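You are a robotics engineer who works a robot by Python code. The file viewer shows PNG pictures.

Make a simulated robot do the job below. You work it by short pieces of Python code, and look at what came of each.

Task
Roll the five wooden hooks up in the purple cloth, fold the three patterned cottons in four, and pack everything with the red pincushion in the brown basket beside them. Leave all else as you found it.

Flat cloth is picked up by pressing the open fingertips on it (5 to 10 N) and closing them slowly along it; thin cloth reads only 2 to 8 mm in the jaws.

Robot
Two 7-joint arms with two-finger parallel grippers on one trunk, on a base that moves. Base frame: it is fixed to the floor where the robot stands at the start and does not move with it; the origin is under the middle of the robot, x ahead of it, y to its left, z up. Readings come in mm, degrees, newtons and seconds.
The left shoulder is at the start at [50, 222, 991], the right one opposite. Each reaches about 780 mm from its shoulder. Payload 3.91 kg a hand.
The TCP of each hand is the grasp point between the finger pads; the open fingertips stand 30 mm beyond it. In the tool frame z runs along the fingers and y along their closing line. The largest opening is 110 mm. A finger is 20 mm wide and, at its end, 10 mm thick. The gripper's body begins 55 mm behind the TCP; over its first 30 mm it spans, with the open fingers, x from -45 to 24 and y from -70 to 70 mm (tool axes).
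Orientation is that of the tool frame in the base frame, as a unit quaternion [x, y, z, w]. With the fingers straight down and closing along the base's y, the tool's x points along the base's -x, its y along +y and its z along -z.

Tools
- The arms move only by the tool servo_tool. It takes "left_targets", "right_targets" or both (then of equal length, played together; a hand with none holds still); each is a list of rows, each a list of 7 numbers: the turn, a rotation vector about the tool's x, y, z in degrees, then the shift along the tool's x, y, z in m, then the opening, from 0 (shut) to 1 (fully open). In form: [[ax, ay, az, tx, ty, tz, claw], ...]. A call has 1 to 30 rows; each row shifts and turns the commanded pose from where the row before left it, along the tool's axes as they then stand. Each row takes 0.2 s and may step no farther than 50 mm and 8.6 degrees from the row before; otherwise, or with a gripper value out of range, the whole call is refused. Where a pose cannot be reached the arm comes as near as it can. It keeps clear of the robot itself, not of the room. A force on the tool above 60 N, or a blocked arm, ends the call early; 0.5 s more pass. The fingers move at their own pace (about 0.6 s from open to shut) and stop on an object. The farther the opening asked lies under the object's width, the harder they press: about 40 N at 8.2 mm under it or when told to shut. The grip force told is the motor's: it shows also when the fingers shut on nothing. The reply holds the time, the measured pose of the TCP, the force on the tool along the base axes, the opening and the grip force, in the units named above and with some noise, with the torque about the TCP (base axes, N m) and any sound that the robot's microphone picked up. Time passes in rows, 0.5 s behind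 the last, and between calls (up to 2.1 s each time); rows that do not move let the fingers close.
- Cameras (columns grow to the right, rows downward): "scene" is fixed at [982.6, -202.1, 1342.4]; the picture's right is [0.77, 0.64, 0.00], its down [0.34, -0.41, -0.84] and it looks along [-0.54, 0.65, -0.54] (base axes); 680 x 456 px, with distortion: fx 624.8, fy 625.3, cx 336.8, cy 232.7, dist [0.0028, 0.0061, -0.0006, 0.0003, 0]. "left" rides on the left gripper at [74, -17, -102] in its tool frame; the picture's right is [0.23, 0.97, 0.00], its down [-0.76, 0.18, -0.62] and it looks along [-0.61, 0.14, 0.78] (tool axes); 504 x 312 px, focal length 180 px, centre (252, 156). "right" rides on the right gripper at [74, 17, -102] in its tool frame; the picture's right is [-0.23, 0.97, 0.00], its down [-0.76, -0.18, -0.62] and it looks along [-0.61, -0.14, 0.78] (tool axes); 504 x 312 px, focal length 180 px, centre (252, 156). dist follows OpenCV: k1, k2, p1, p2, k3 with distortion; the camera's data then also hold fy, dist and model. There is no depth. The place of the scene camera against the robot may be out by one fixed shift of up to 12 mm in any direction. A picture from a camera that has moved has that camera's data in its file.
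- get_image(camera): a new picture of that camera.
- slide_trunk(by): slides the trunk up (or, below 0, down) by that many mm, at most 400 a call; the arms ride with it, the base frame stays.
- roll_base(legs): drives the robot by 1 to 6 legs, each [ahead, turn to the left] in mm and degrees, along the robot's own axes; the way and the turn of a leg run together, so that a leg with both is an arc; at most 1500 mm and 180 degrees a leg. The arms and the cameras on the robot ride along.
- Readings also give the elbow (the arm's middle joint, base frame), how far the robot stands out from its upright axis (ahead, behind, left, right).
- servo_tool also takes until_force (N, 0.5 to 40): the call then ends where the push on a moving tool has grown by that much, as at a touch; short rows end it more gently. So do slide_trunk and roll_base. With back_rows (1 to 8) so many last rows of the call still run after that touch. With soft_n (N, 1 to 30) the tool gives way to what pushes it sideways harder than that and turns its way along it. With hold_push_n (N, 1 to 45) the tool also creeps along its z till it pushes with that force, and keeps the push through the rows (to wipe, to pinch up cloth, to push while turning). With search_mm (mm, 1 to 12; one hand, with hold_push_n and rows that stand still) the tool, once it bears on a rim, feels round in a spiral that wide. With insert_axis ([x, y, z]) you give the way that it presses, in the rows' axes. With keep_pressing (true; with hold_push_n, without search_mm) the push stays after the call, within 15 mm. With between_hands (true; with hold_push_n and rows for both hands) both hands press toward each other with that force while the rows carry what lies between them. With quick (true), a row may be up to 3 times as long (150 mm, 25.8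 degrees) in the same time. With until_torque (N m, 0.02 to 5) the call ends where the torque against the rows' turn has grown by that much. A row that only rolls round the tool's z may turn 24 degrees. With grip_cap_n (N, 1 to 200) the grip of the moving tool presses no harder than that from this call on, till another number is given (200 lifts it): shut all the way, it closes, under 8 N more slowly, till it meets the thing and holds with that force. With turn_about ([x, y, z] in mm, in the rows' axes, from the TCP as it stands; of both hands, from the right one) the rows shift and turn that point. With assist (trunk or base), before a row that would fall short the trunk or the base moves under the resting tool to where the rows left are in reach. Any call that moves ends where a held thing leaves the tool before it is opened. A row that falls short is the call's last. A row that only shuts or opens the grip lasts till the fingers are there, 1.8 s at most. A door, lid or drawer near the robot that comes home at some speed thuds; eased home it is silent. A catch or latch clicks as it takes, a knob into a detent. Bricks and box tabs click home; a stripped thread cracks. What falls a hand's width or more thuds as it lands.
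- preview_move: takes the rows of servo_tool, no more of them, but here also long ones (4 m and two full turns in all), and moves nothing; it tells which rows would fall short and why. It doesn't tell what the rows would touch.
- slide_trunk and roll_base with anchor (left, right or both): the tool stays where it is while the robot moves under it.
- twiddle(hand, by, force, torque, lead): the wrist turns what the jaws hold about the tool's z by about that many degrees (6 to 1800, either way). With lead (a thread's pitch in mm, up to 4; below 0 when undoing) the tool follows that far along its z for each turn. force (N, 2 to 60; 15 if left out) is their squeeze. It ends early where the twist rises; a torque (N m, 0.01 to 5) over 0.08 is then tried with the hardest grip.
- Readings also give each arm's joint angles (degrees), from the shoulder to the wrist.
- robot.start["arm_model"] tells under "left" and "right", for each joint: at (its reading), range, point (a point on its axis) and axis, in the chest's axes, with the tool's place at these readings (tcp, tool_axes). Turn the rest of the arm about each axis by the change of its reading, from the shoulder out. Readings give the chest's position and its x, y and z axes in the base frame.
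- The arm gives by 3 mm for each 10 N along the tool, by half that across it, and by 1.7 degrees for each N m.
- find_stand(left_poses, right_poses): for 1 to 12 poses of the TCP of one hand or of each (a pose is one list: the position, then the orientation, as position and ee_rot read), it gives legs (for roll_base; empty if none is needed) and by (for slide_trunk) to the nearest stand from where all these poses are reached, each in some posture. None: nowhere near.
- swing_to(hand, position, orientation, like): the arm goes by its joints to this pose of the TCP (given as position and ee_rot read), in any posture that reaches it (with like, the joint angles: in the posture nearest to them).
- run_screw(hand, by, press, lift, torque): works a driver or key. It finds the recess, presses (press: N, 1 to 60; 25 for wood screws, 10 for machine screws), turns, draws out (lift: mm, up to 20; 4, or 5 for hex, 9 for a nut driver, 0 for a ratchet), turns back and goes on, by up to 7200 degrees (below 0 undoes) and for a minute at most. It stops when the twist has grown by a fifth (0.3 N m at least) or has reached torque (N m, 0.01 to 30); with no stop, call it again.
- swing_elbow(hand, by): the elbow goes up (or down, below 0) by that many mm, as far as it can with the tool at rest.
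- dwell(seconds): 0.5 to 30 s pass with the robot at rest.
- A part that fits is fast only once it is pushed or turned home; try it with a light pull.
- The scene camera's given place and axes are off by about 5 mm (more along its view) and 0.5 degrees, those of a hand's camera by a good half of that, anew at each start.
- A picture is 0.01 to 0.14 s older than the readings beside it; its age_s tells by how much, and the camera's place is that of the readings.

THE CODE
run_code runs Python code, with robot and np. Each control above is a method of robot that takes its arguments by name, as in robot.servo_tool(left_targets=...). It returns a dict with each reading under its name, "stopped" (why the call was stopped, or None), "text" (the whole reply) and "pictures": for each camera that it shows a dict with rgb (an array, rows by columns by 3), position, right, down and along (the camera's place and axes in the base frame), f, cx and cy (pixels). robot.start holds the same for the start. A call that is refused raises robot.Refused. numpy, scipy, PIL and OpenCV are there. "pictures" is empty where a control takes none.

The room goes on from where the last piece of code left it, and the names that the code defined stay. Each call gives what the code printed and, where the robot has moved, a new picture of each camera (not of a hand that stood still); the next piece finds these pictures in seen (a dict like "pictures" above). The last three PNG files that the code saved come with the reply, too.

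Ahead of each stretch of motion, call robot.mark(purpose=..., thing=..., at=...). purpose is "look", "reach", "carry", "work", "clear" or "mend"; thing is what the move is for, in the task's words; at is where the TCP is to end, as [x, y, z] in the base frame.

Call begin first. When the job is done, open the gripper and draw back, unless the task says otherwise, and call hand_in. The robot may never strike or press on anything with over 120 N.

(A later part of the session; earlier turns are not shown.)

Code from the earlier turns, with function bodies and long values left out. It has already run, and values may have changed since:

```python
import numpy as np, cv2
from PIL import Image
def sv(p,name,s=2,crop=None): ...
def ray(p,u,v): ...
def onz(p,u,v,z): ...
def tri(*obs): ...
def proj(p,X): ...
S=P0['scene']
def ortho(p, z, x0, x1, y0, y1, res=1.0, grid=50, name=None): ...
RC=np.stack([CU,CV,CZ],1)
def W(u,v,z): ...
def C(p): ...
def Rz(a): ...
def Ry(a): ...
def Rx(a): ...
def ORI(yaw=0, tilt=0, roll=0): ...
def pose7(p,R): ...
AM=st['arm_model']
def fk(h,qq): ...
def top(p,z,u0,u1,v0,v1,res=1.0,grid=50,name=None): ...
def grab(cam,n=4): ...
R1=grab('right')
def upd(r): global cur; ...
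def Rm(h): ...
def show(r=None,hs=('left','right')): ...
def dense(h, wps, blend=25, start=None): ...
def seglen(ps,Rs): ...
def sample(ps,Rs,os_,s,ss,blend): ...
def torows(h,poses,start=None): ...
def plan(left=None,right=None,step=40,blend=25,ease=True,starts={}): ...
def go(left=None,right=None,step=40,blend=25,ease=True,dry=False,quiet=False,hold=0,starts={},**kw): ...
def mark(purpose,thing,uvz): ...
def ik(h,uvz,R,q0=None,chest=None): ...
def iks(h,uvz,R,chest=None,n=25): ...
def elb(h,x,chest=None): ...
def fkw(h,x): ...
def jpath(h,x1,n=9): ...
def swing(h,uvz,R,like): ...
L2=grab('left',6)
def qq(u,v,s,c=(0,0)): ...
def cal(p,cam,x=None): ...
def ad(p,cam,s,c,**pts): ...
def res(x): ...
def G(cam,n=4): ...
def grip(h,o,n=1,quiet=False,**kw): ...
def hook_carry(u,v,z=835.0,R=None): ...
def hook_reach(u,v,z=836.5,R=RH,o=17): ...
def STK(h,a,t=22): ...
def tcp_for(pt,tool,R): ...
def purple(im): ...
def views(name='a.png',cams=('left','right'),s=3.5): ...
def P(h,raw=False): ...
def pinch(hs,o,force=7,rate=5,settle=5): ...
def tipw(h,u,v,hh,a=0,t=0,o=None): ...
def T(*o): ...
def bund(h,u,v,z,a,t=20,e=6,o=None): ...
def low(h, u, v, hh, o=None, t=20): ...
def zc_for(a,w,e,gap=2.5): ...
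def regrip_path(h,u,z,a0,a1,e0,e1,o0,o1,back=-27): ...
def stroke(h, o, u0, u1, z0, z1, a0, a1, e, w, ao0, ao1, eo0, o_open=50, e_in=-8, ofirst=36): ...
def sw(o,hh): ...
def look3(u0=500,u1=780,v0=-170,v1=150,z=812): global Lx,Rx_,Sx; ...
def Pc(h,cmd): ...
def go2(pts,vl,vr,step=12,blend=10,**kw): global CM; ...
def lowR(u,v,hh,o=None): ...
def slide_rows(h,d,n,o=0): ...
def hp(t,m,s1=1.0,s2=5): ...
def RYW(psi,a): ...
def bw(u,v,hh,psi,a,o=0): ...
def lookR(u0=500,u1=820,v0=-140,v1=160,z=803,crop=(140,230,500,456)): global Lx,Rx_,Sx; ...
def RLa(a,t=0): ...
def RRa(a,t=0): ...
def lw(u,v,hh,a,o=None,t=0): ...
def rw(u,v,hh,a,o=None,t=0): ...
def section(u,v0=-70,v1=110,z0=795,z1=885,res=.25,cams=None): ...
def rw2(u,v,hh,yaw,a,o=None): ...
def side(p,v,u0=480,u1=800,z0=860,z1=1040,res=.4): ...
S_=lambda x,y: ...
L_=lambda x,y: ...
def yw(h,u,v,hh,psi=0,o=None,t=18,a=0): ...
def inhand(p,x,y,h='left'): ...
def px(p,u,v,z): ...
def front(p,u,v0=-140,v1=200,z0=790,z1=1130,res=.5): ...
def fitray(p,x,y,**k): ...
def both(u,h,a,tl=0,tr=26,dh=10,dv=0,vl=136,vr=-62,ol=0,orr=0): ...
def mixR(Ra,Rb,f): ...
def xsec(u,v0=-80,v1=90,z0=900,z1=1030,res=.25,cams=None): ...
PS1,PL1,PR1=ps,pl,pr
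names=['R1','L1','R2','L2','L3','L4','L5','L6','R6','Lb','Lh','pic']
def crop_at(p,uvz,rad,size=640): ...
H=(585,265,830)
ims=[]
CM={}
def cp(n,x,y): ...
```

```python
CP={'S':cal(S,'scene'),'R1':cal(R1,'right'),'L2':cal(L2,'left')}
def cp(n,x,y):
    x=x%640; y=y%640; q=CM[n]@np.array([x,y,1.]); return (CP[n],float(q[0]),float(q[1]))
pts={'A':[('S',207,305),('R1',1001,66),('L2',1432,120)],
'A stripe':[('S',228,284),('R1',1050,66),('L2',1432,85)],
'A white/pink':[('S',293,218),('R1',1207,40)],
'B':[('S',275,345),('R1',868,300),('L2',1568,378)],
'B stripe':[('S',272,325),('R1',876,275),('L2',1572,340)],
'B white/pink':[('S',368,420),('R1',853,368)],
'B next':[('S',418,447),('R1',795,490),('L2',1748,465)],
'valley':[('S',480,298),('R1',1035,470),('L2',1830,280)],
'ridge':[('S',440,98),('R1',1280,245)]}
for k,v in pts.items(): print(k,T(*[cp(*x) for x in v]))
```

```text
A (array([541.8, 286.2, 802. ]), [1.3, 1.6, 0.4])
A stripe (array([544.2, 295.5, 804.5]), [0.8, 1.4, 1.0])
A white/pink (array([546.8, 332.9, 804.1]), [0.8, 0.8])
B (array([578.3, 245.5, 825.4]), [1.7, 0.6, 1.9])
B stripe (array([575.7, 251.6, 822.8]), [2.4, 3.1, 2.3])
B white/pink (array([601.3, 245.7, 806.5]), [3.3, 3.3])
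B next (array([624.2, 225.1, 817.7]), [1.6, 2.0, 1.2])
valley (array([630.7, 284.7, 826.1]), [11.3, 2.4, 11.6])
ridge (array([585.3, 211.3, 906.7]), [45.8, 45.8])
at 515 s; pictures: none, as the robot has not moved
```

```python
gB=yw('right',590,259,9,psi=-52,o=34,t=22,a=8)
hB=(gB[0]-55*(RC.T@gB[1])[:,2],gB[1],34)
mid=(np.array([630,170,950.]),mixR(Rm('right'),gB[1],.55),44)
print(ik('right',gB[0],gB[1]),ik('right',hB[0],hB[1]))
r=go(right=[mid,hB],step=40,blend=40,dry=True)
```

```text
(array([ 76.,   0., -73., 100.,  64., -90.,  57.]), 0.0) (array([ 153.,  -13., -133.,  104.,  164.,  -25.,   22.]), 0.0)
22 rows: every row is in reach
at 515 s; pictures: scene
```

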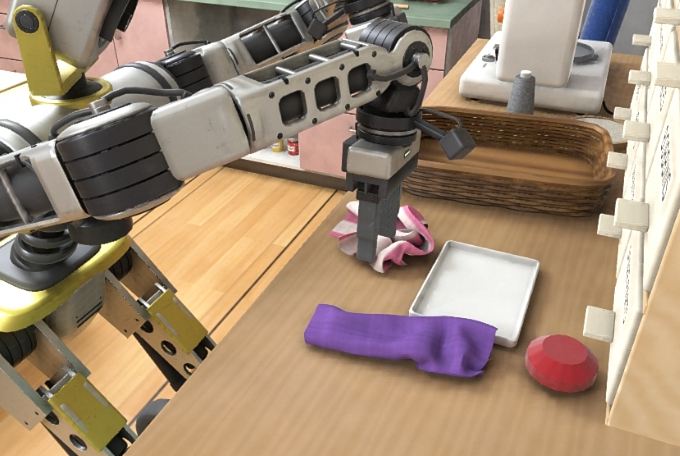

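```python
mark('reach','pink striped cotton: first corner',gB[0])
r=go(right=[mid,hB],step=40,blend=40)
pr=G('right',4); pl=G('left',4); ps=G('scene',4)
sv(pr,'a.png',5,(130,20,390,200))
sv(ps,'b.png',7,(300,170,460,290))
print(px(pr,578,245,825),px(pr,542,286,802))
```

```text
right uvz [571.9 230.5 887.6] z [ 0.22  0.33 -0.92] y [-0.61  0.78  0.14] F [-1.2 -0.1  0.4] w 34.7 g 0.0 q [127, 3, -110, 105, 108, -48, 60] el [ 503. -102. 1164.]
  > right joints allow a turn about the tool's z of: [150.0, -230.0]
  > stops so far: 2, the hardest at 92 N
t 519.6 chest [211. 117. 991.]
[245.22338005  98.82380709] [293.06181963  62.75752283]
at 520 s; pictures: scene, right, a.png, b.png
```

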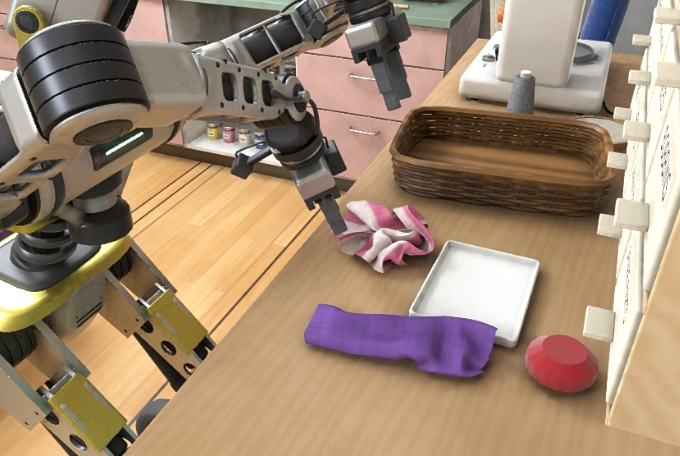

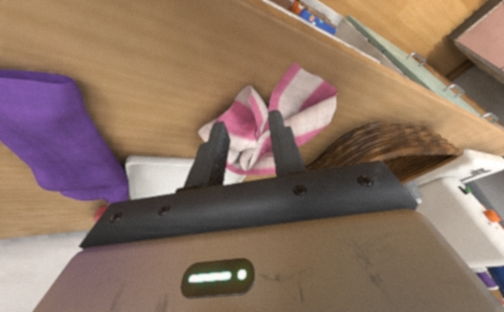

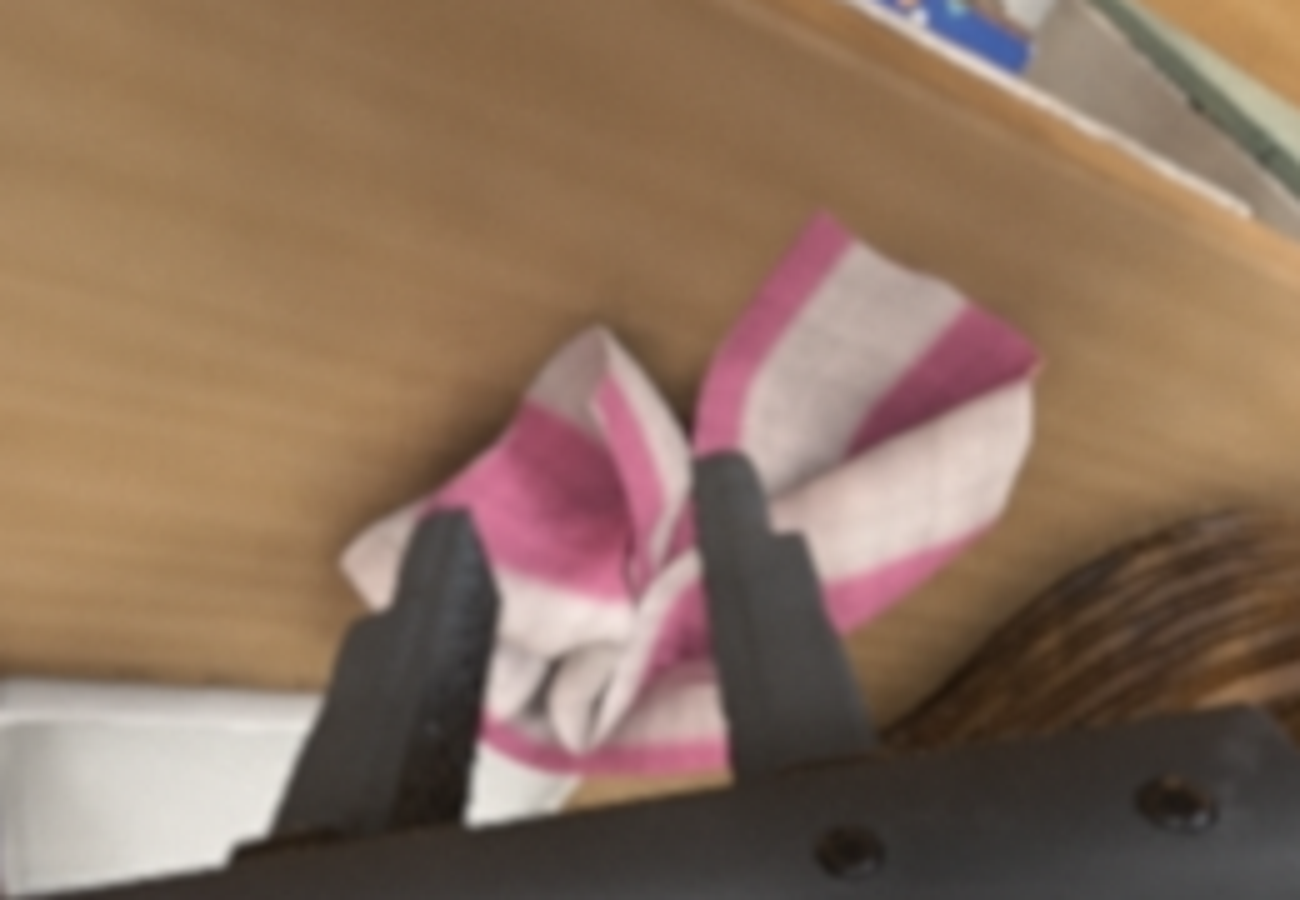

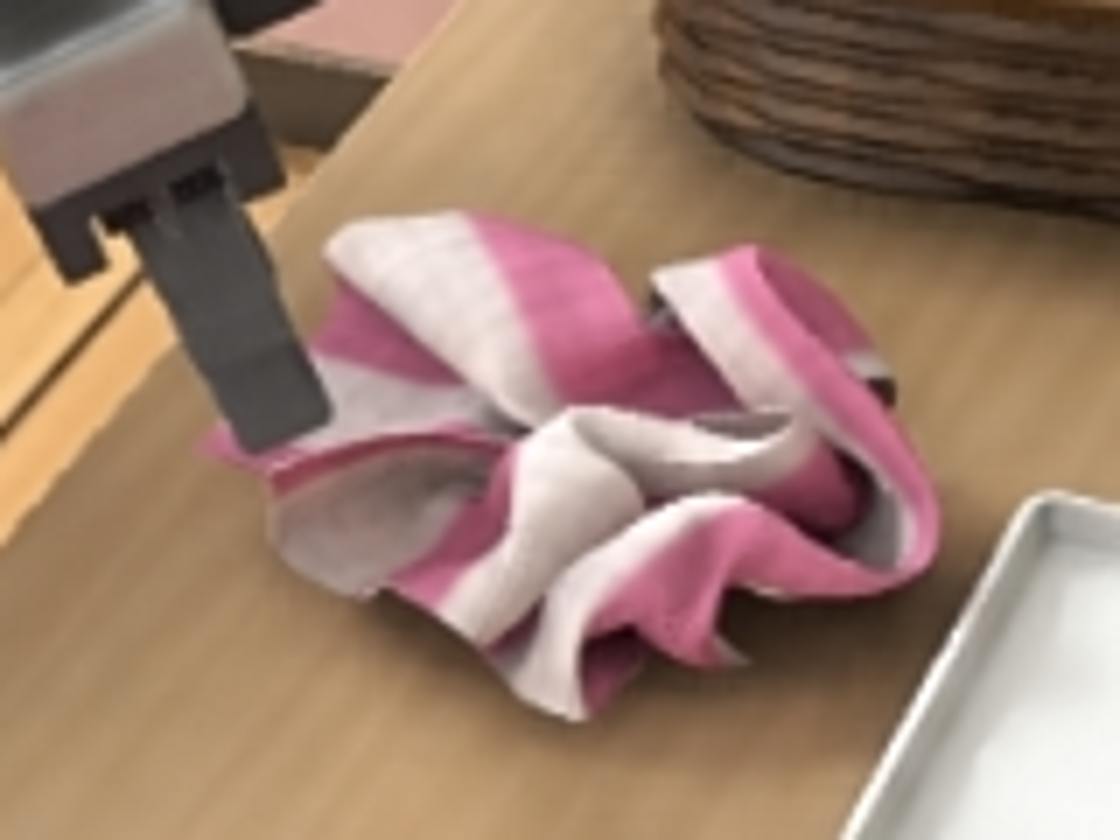

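```python
a=lambda x,y:(pr,)+qq(x,y,5,(130,20)); b=lambda x,y:(ps,)+qq(x,y,7,(300,170))
pts={'A':(a(822,210),b(197,445)),'Astripe':(a(853,240),b(222,420)),'B':(a(592,400),b(272,502)),'Bstripe':(a(610,372),b(272,478)),'wp':(a(528,402),b(385,585)),'next':(a(425,500),b(440,612)),'crestmid':(a(650,520),b(420,440)),'bend':(a(600,325),b(272,545))}
for k,v in pts.items():
    X,e=T(*v); Rg=RC.T@gB[1]; print(k,X,e,'tool',(Rg.T@(X-gB[0])).round(1))
```

```text
A [541.6 287.5 802. ] [1.2, 1.2] tool [24.8 50.6 36.4]
Astripe [543.8 296.5 804. ] [1.2, 1.2] tool [17.6 56.6 38. ]
B [578.8 248.  822.4] [1.5, 1.5] tool [ 9.8 -0.  12.5]
Bstripe [574.8 252.1 822.1] [1.8, 1.8] tool [10.8  5.6 13.3]
wp [601.6 249.7 802.1] [2.7, 2.7] tool [ -1.  -15.4  36.7]
next [622.7 230.1 814.4] [1.4, 1.4] tool [-11.3 -41.9  23.4]
crestmid [602.3 272.4 828.8] [0.4, 0.4] tool [-23.5   5.6  19.8]
bend [575.2 253.4 805.3] [0.5, 0.5] tool [16.   4.  29.3]
at 520 s; pictures: none, as the robot has not moved
```

```python
Rg=RC.T@gB[1]
g2=(gB[0]+Rg@np.array([0,3.,0]),gB[1],25)
r=go(right=[g2],step=22)
grip('right',0,2)
mark('work','pink striped cotton: draw the first corner aside',(585,180,890))
r=go(right=[yw('right',586,238,40,psi=-45,o=0,t=22,a=4),yw('right',584,185,55,psi=-22,o=0,t=22,a=0)],step=30,blend=20)
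pr=G('right',4); pl=G('left',4); ps=G('scene',4)
sv(pr,'a.png',4,(110,0,410,200))
sv(ps,'b.png',6,(280,170,460,310))
```

```text
right uvz [582.2 251.3 837.8] z [ 0.22  0.33 -0.92] y [-0.61  0.78  0.14] F [-1.3 -1.7  0.2] w 26.6 g 0.1 q [122, -4, -115, 100, 104, -43, 63] el [ 516.  -69. 1141.]
  > right joints allow a turn about the tool's z of: [150.0, -230.0]
  > stops so far: 2, the hardest at 92 N
t 520.9 chest [211. 117. 992.]
right uvz [582.1 251.3 838.7] z [ 0.22  0.33 -0.92] y [-0.61  0.78  0.14] F [-1.1 -1.9  0. ] w 1.7 g 39.5 q [122, -4, -115, 100, 104, -43, 63] el [ 516.  -69. 1141.]
  > right joints allow a turn about the tool's z of: [150.0, -230.0]
  > stops so far: 2, the hardest at 92 N
t 521.6 chest [211. 117. 992.]
right uvz [579.5 174.9 883.4] z [ 0.14  0.34 -0.93] y [-0.93  0.38  0.  ] F [-1.5 -0.5 -0.1] w 1.7 g 40.5 q [122, 15, -109, 110, 109, -52, 21] el [ 512. -165. 1140.]
  > right joints allow a turn about the tool's z of: [190.0, -190.0]
  > stops so far: 2, the hardest at 92 N
t 523.5 chest [211. 117. 992.]
at 523 s; pictures: scene, right, a.png, b.png
```

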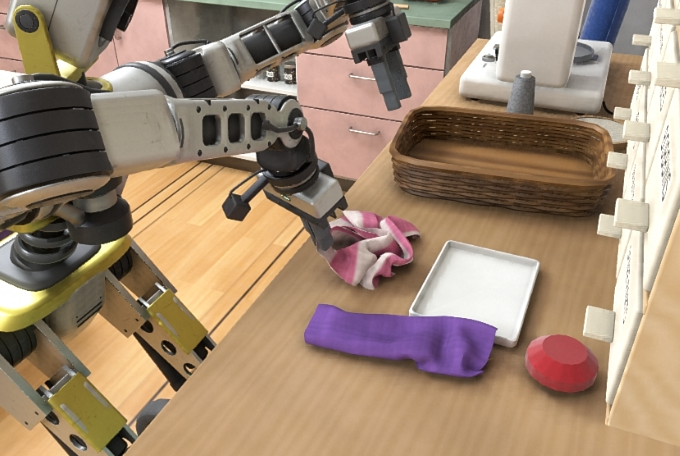

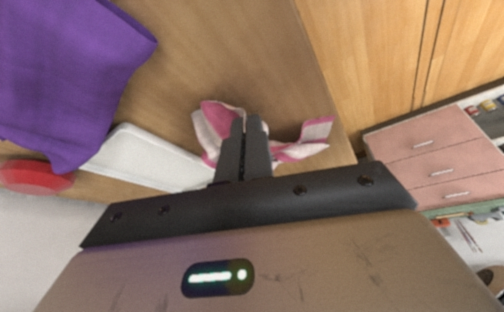

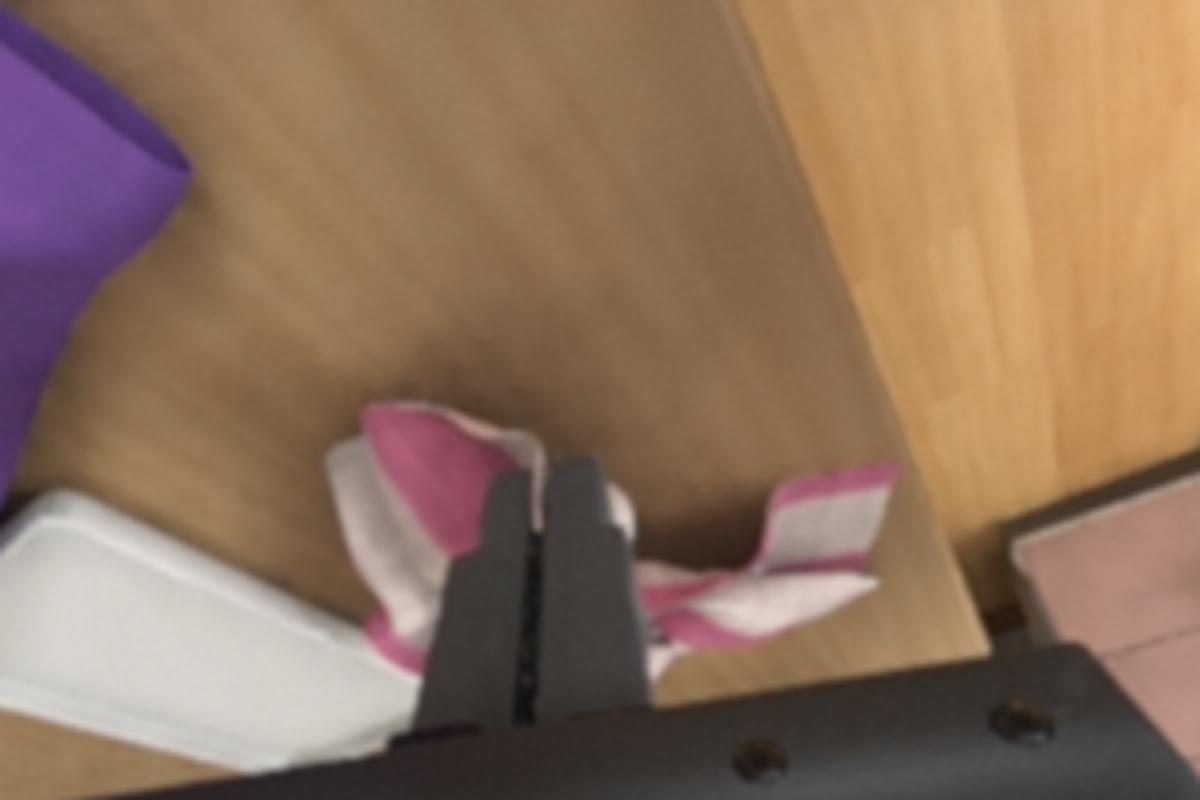

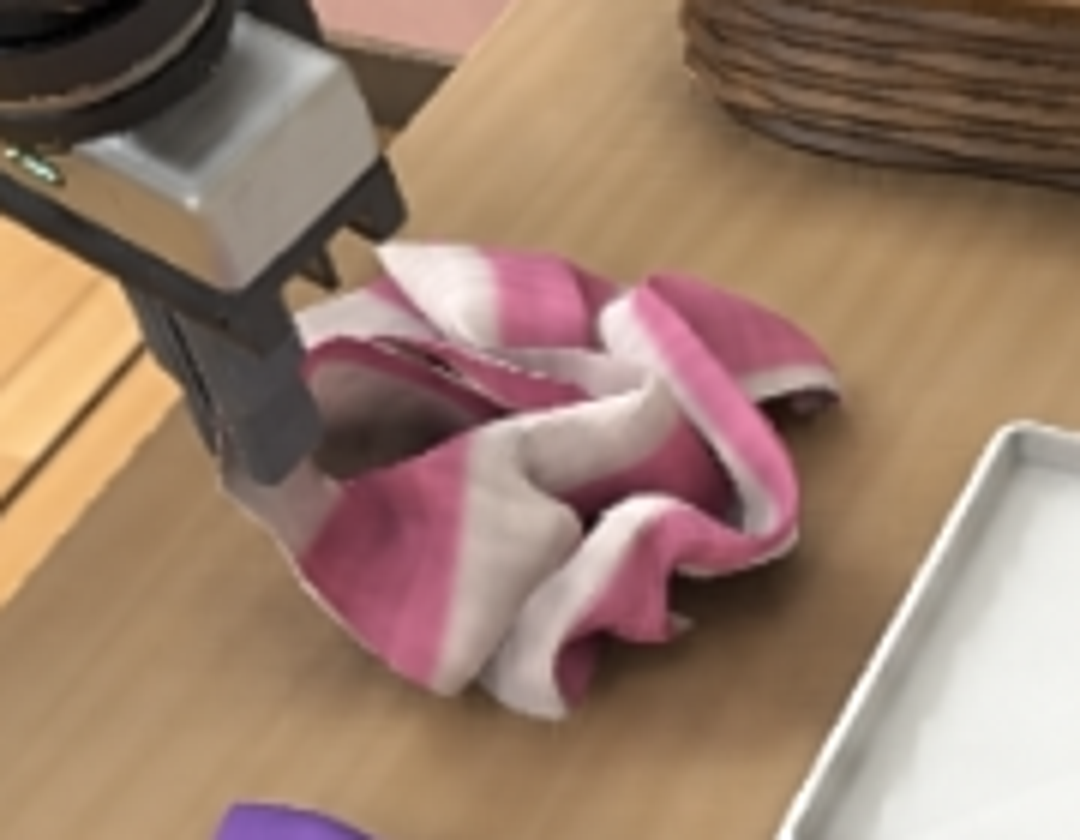

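```python
a=lambda x,y:(pr,)+qq(x,y,4,(110,0))
for k,(x,y) in {'A':(900,464),'Astripe':(892,485),'wp':(868,555),'edge':(775,485)}.items():
    print(k,[fitray(*a(x,y),z=z) for z in (803,812)])
print(T(a(878,582),(ps,)+qq(378,245,6,(280,170))))
sv(pl,'a.png',4,(80,0,330,140))
```

```text
A [array([520.5, 293.4, 803. ]), array([520.6, 280.8, 812. ])]
Astripe [array([525. , 302.6, 803. ]), array([524.8, 289.4, 812. ])]
wp [array([542. , 339.7, 803. ]), array([540.7, 324.3, 812. ])]
edge [array([556.1, 276.8, 803. ]), array([554. , 265.2, 812. ])]
(array([542.3, 348.2, 811.6]), [0.7, 0.7])
at 523 s; pictures: a.png
```

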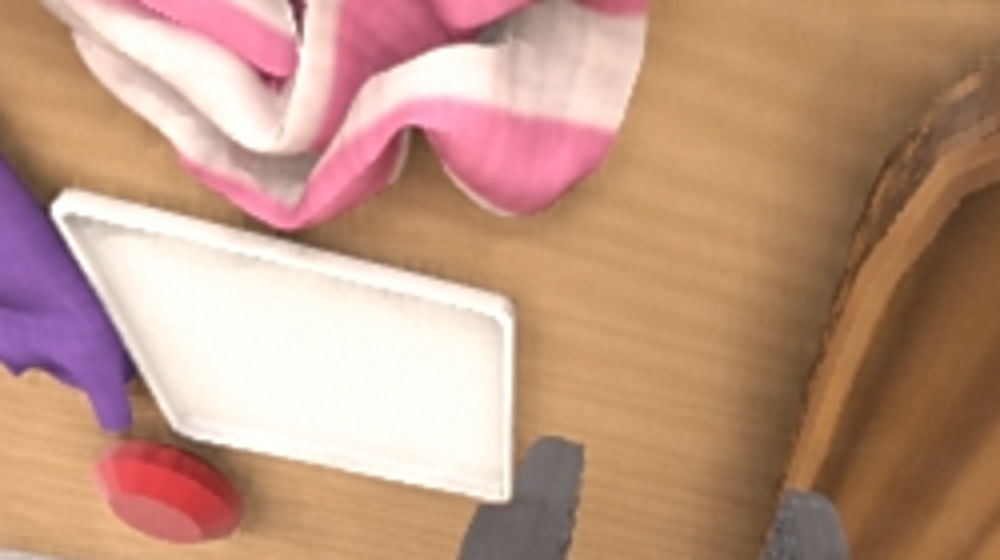

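```python
hA=yw('left',540,309,36,psi=65,o=38,t=10)
mark('reach','pink striped cotton: second corner',(540,309,832))
W_=[yw('left',565,345,110,psi=74,o=38,t=15),hA]
go(left=W_,dry=True)
r=go(left=W_,step=40,blend=30,grip_cap_n=200)
pr=G('right',4); pl=G('left',4); ps=G('scene',4)
sv(pl,'a.png',4,(110,0,410,200))
Image.fromarray(np.hstack([top(x,803,490,610,240,380,0.25,10) for x in (pl,pr,ps)])).save('b.png')
```

```text
6 rows: every row is in reach
left uvz [534.6 311.  866. ] z [ 0.15 -0.07 -0.99] y [ 0.42  0.91 -0.  ] F [-0.3  0.1  0.5] w 37.2 g 0.0 q [96, 63, -81, 137, 95, -92, 50] el [ 413.  594. 1010.]
  > left joints allow a turn about the tool's z of: [220.0, -120.0]
  > stops so far: 2, the hardest at 92 N
t 525.1 chest [211. 117. 991.]
at 525 s; pictures: scene, left, a.png, b.png
```

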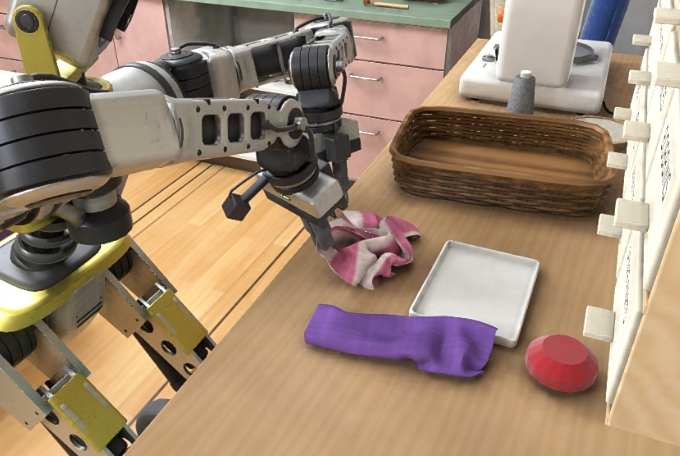

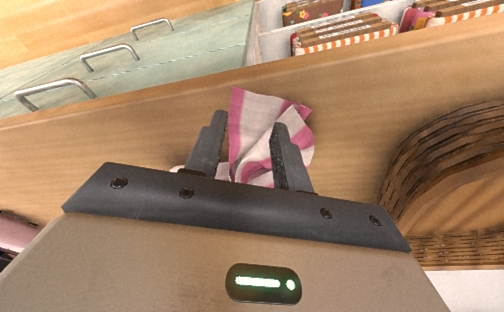

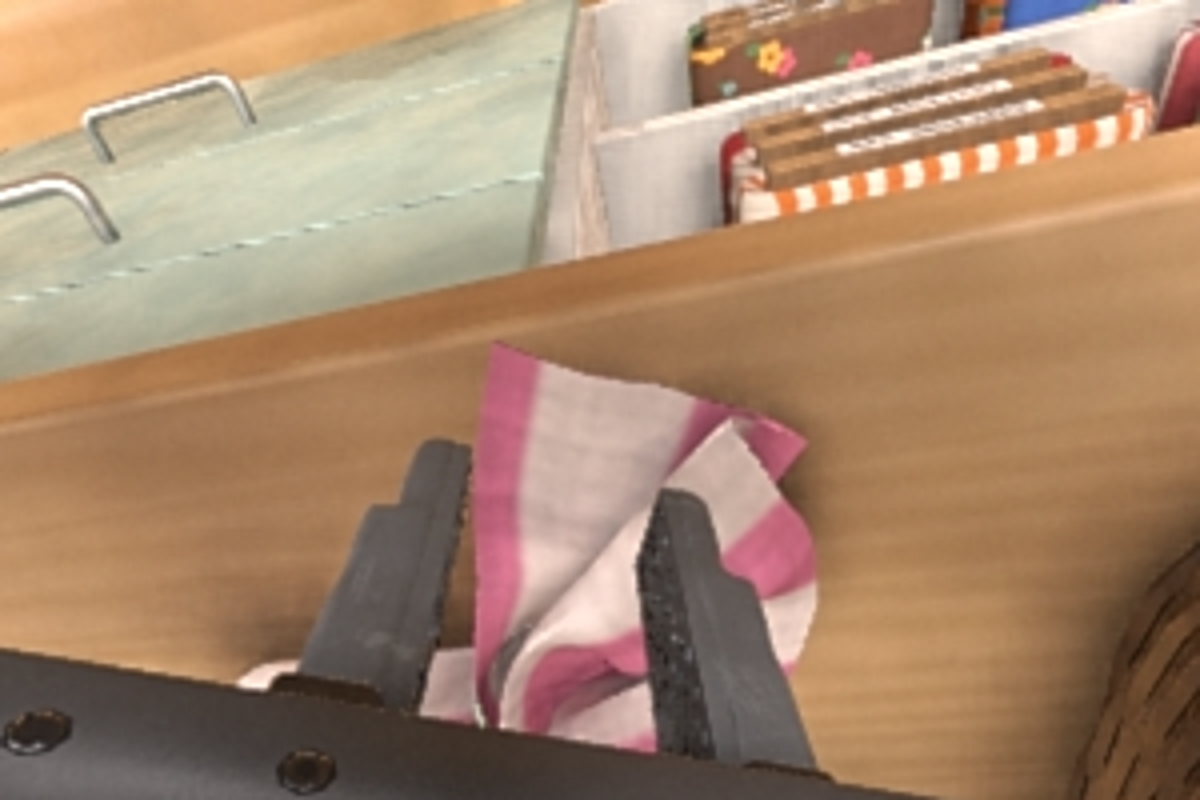

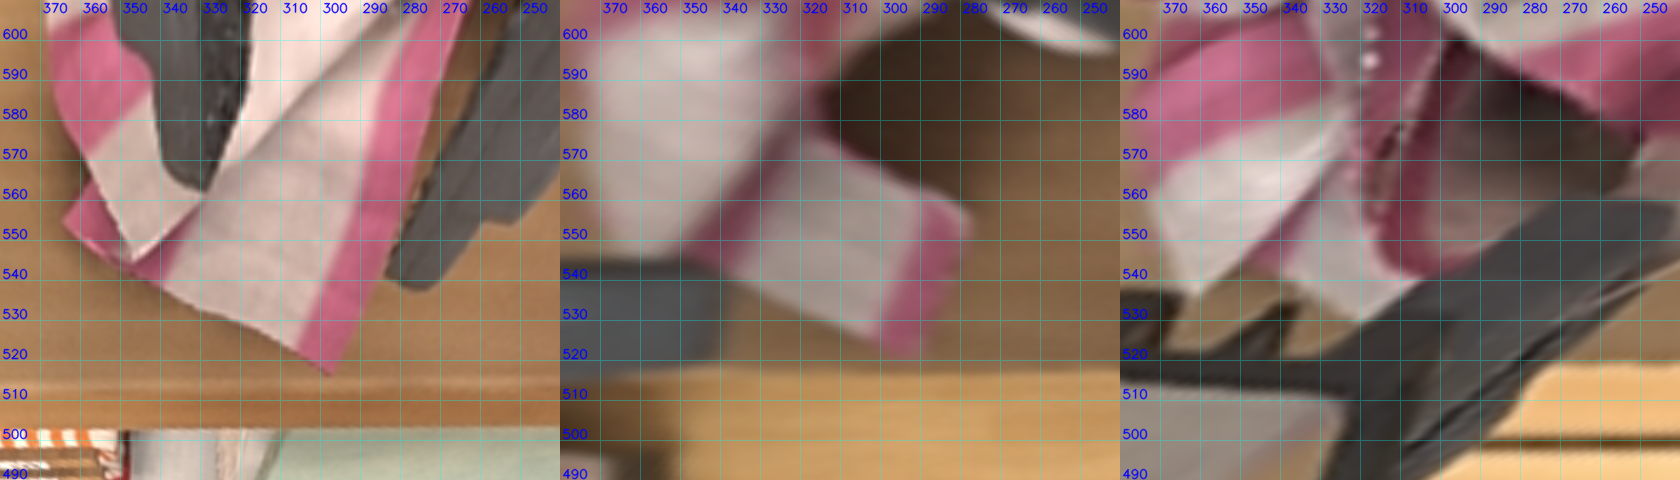

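```python
r=go(left=[yw('left',536.5,309,3,psi=66,o=37,t=3)],step=22)
mark('work','pink striped cotton: pinch the second corner',(536,309,832))
r=pinch(('left',),37,force=7)
pl=G('left',4); sv(pl,'a.png',4,(110,0,410,200))
```

```text
left uvz [535.8 309.2 834.2] z [ 0.05 -0.02 -1.  ] y [0.41 0.91 0.  ] F [-1.4 -1.4  1.2] w 37.2 g 0.0 q [92, 59, -85, 134, 93, -93, 50] el [431. 584. 999.]
  > left joints allow a turn about the tool's z of: [220.0, -120.0]
  > stops so far: 2, the hardest at 92 N
t 526.0 chest [211. 117. 991.]
pressed [(array([535.8, 309.1, 831.6]), array([-1.8, -1.5,  6.4]))]
left uvz [535.7 309.4 831.8] z [ 0.05 -0.02 -1.  ] y [0.41 0.91 0.  ] F [-2.  -1.3  7. ] w 2.5 g 7.7 q [92, 60, -85, 134, 93, -92, 50] el [430. 585. 998.]
  > left joints allow a turn about the tool's z of: [220.0, -120.0]
  > stops so far: 2, the hardest at 92 N
t 540.0 chest [211. 117. 991.]
at 540 s; pictures: scene, left, a.png
```

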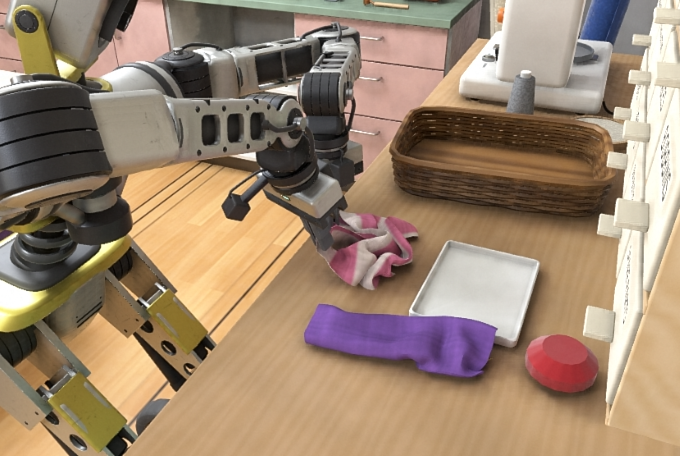

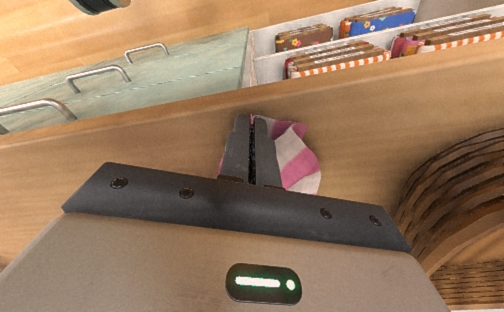

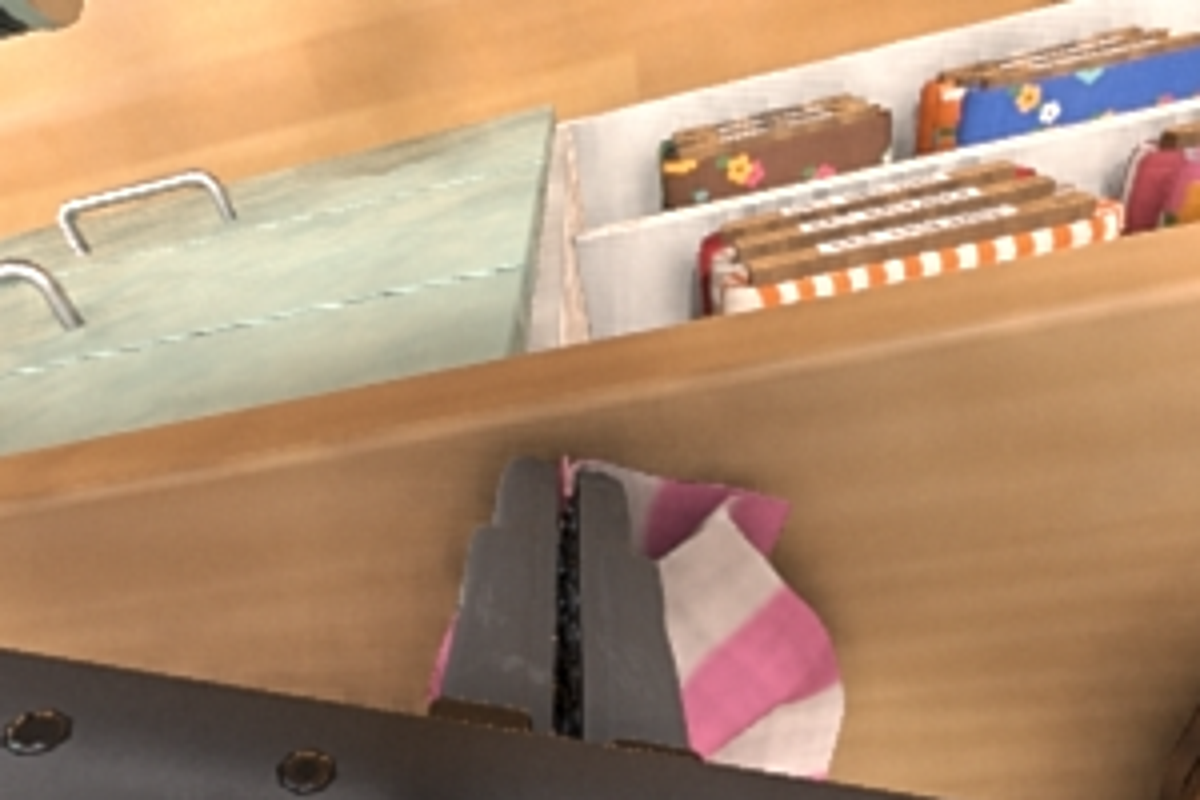

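```python
print(AM['left']['range'])
for (u,hh,a_,t_) in [(560,290,-25,5),(560,290,-40,5),(560,290,-55,5),(495,240,-20,5),(495,240,-35,5),(495,240,-50,10),(495,240,0,25),(740,120,-10,5),(770,100,-20,5),(535,10,-25,5),(535,10,-45,5)]:
    out=[]
    for h,v in (('left',435),('right',175)):
        w=yw(h,u,v,hh,t=t_,a=a_); q,e=ik(h,w[0],w[1]); out.append((q.astype(int).tolist(),e,fkw(h,q)[2][3].round(0).tolist()))
    print((u,hh,a_,t_),*out,sep='\n    ')
```

```text
[[-66.0, 170.0], [-23.0, 147.0], [-147.0, 147.0], [2.0, 144.0], [-164.0, 164.0], [-115.0, 115.0], [-172.0, 172.0]]
(560, 290, -25, 5)
    ([132, 69, -74, 107, 111, -115, -45], 0.0, [351.0, 609.0, 1079.0])
    ([146, 7, -91, 88, 121, -89, -8], 0.0, [427.0, -123.0, 1238.0])
(560, 290, -40, 5)
    ([119, 76, -55, 119, 103, -108, -45], 0.0, [333.0, 623.0, 1044.0])
    ([153, 9, -94, 100, 112, -81, 0], 0.0, [396.0, -133.0, 1255.0])
(560, 290, -55, 5)
    ([119, 88, -56, 131, 98, -93, -47], 0.0, [280.0, 635.0, 1014.0])
    ([159, 8, -96, 111, 101, -76, 11], 0.0, [368.0, -128.0, 1268.0])
(495, 240, -20, 5)
    ([142, 80, -83, 121, 121, -115, -40], 0.0, [304.0, 628.0, 1049.0])
    ([146, 9, -88, 102, 126, -85, 4], 0.0, [425.0, -133.0, 1238.0])
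(495, 240, -35, 5)
    ([120, 88, -55, 131, 114, -109, -41], 0.0, [280.0, 635.0, 1015.0])
    ([153, 8, -89, 111, 117, -80, 12], 0.0, [394.0, -128.0, 1256.0])
(495, 240, -50, 10)
    ([129, 103, -62, 139, 113, -93, -51], 0.0, [218.0, 633.0, 967.0])
    ([160, 10, -90, 123, 104, -73, 23], 0.0, [361.0, -138.0, 1270.0])
(495, 240, 0, 25)
    ([140, 80, -94, 104, 137, -115, -44], 0.1, [309.0, 628.0, 1045.0])
    ([130, 22, -83, 104, 133, -75, -1], 0.0, [475.0, -200.0, 1175.0])
(740, 120, -10, 5)
    ([101, 52, -79, 79, 93, -100, -63], 0.0, [456.0, 560.0, 1033.0])
    ([116, -3, -105, 57, 115, -82, -34], 0.0, [528.0, -72.0, 1116.0])
(770, 100, -20, 5)
    ([99, 55, -81, 84, 88, -87, -62], 0.0, [446.0, 570.0, 1024.0])
    ([117, -2, -110, 63, 108, -71, -30], 0.0, [527.0, -78.0, 1120.0])
(535, 10, -25, 5)
    ([93, 102, -87, 144, 81, -72, -47], 3.1, [220.0, 634.0, 990.0])
    ([131, -3, -112, 122, 89, -58, 32], 0.0, [488.0, -73.0, 1180.0])
(535, 10, -45, 5)
    ([118, 120, -118, 144, 68, -57, -64], 45.2, [149.0, 606.0, 920.0])
    ([131, -13, -112, 129, 69, -73, 56], 0.0, [481.0, -22.0, 1173.0])
at 540 s; pictures: none, as the robot has not moved
```

```python
Lw=[yw('left',542,322,45,psi=50,o=0,t=5),yw('left',555,365,160,psi=18,o=0,t=8,a=-15),yw('left',560,395,285,psi=0,o=0,t=8,a=-30)]
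Rw=[yw('right',582,185,70,psi=-18,o=0,t=20),yw('right',570,195,170,psi=-6,o=0,t=14,a=-15),yw('right',560,205,285,psi=0,o=0,t=10,a=-30)]
go(left=Lw,right=Rw,step=35,blend=40,dry=True)
mark('work','pink striped cotton: lift and spread',Lw[-1][0])
r=go(left=Lw,right=Rw,step=35,blend=40,grip_cap_n=200)
pr=G('right',4); pl=G('left',4); ps=G('scene',4)
sv(ps,'a.png',3,(180,0,560,300))
Image.fromarray(np.hstack([cv2.resize(x['rgb'],None,fx=1.9,fy=1.9,interpolation=cv2.INTER_CUBIC) for x in (pl,pr)])).save('b.png')
```

```text
13 rows: right hand would fall short: row 13 (row 13: the arm would meet the robot's body; short by 7.0 mm and 1.0 degrees; the last pose is in reach with the trunk moved by -50.0 mm; with assist the robot looks for a place from which the rows are in reach)
left uvz [ 545.4  401.  1111.7] z [ 0.5  -0.14 -0.86] y [ 0.86 -0.    0.5 ] F [-0.6 -2.  -0.7] w 2.2 g 7.7 q [122, 68, -61, 114, 110, -111, -38] el [ 364.  609. 1066.]
right uvz [ 546.1  198.7 1105.3] z [ 0.48  0.18 -0.86] y [-0.87  0.   -0.49] F [-0.6 -2.3 -2.5] w 1.7 g 40.2 q [145, 7, -90, 92, 117, -81, -4] el [ 430. -121. 1236.]
  > right hand out of reach, approached as far as the arm can: row 13 (row 13: the arm would meet the robot's body; short by 7.0 mm and 1.0 degrees)
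  > left joints allow a turn about the tool's z of: [130.0, -210.0]
  > right joints allow a turn about the tool's z of: [10.0, -170.0]
  > stops so far: 2, the hardest at 92 N
t 543.3 chest [211. 117. 991.]
at 544 s; pictures: scene, right, left, a.png, b.png
```

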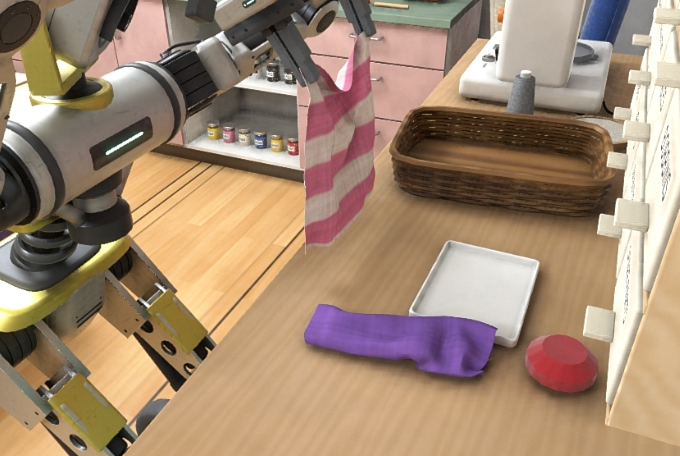

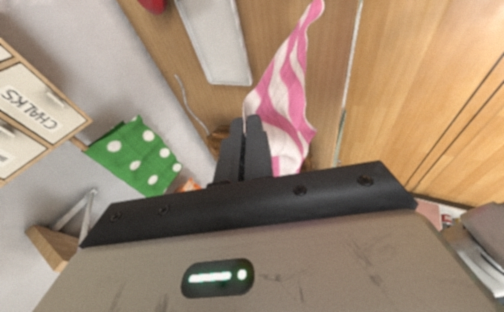

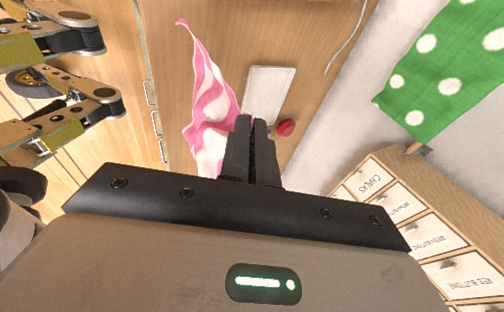

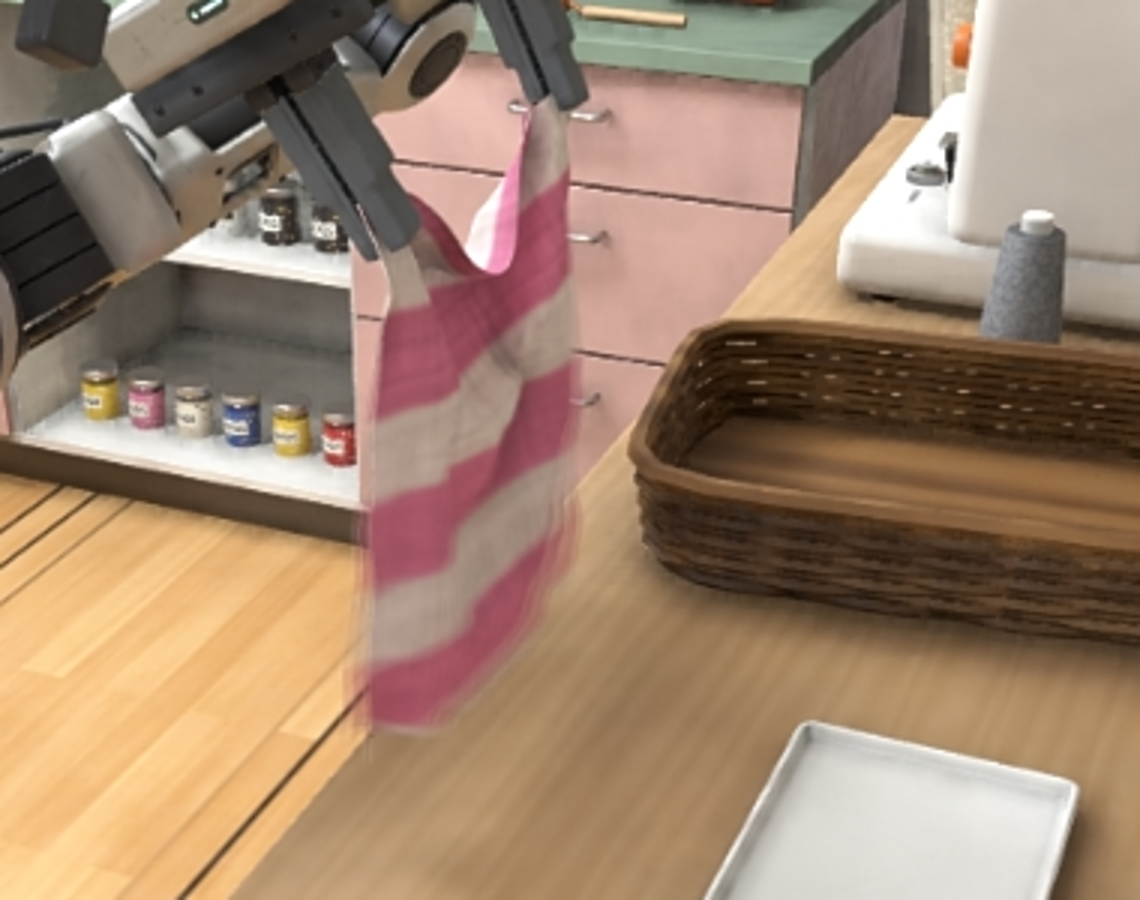

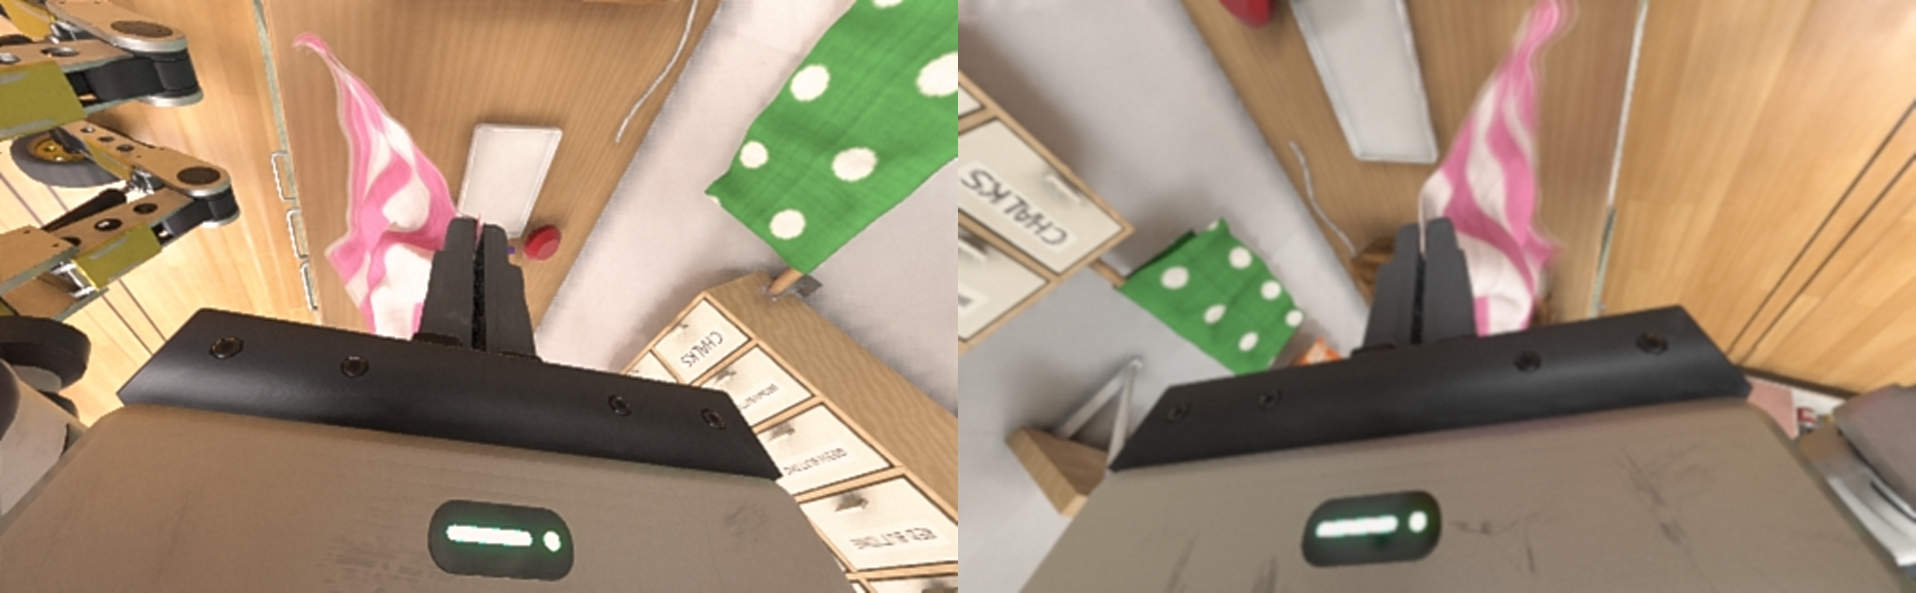

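```python
r=upd(robot.dwell(seconds=1.0)); show(r)
pr=G('right',4); pl=G('left',4); ps=G('scene',4)
PL2,PR2,PS2=pl,pr,ps
sv(ps,'a.png',4,(240,0,420,290))
sv(pl,'b.png',3.8,(0,0,504,220)); sv(pr,'c.png',3.8,(0,0,504,260))
```

```text
left uvz [ 546.   400.5 1111.5] z [ 0.49 -0.14 -0.86] y [ 0.87 -0.    0.5 ] F [-0.6 -1.8 -0.8] w 2.2 g 7.2 q [122, 68, -61, 114, 110, -111, -38] el [ 365.  608. 1067.]
right uvz [ 546.4  198.6 1105. ] z [ 0.48  0.18 -0.86] y [-0.87  0.01 -0.49] F [-0.6 -2.2 -2.1] w 1.7 g 39.7 q [145, 7, -90, 92, 117, -81, -4] el [ 430. -121. 1236.]
  > stops so far: 2, the hardest at 92 N
t 546.9 chest [211. 117. 991.]
at 547 s; pictures: scene, a.png, b.png, c.png
```

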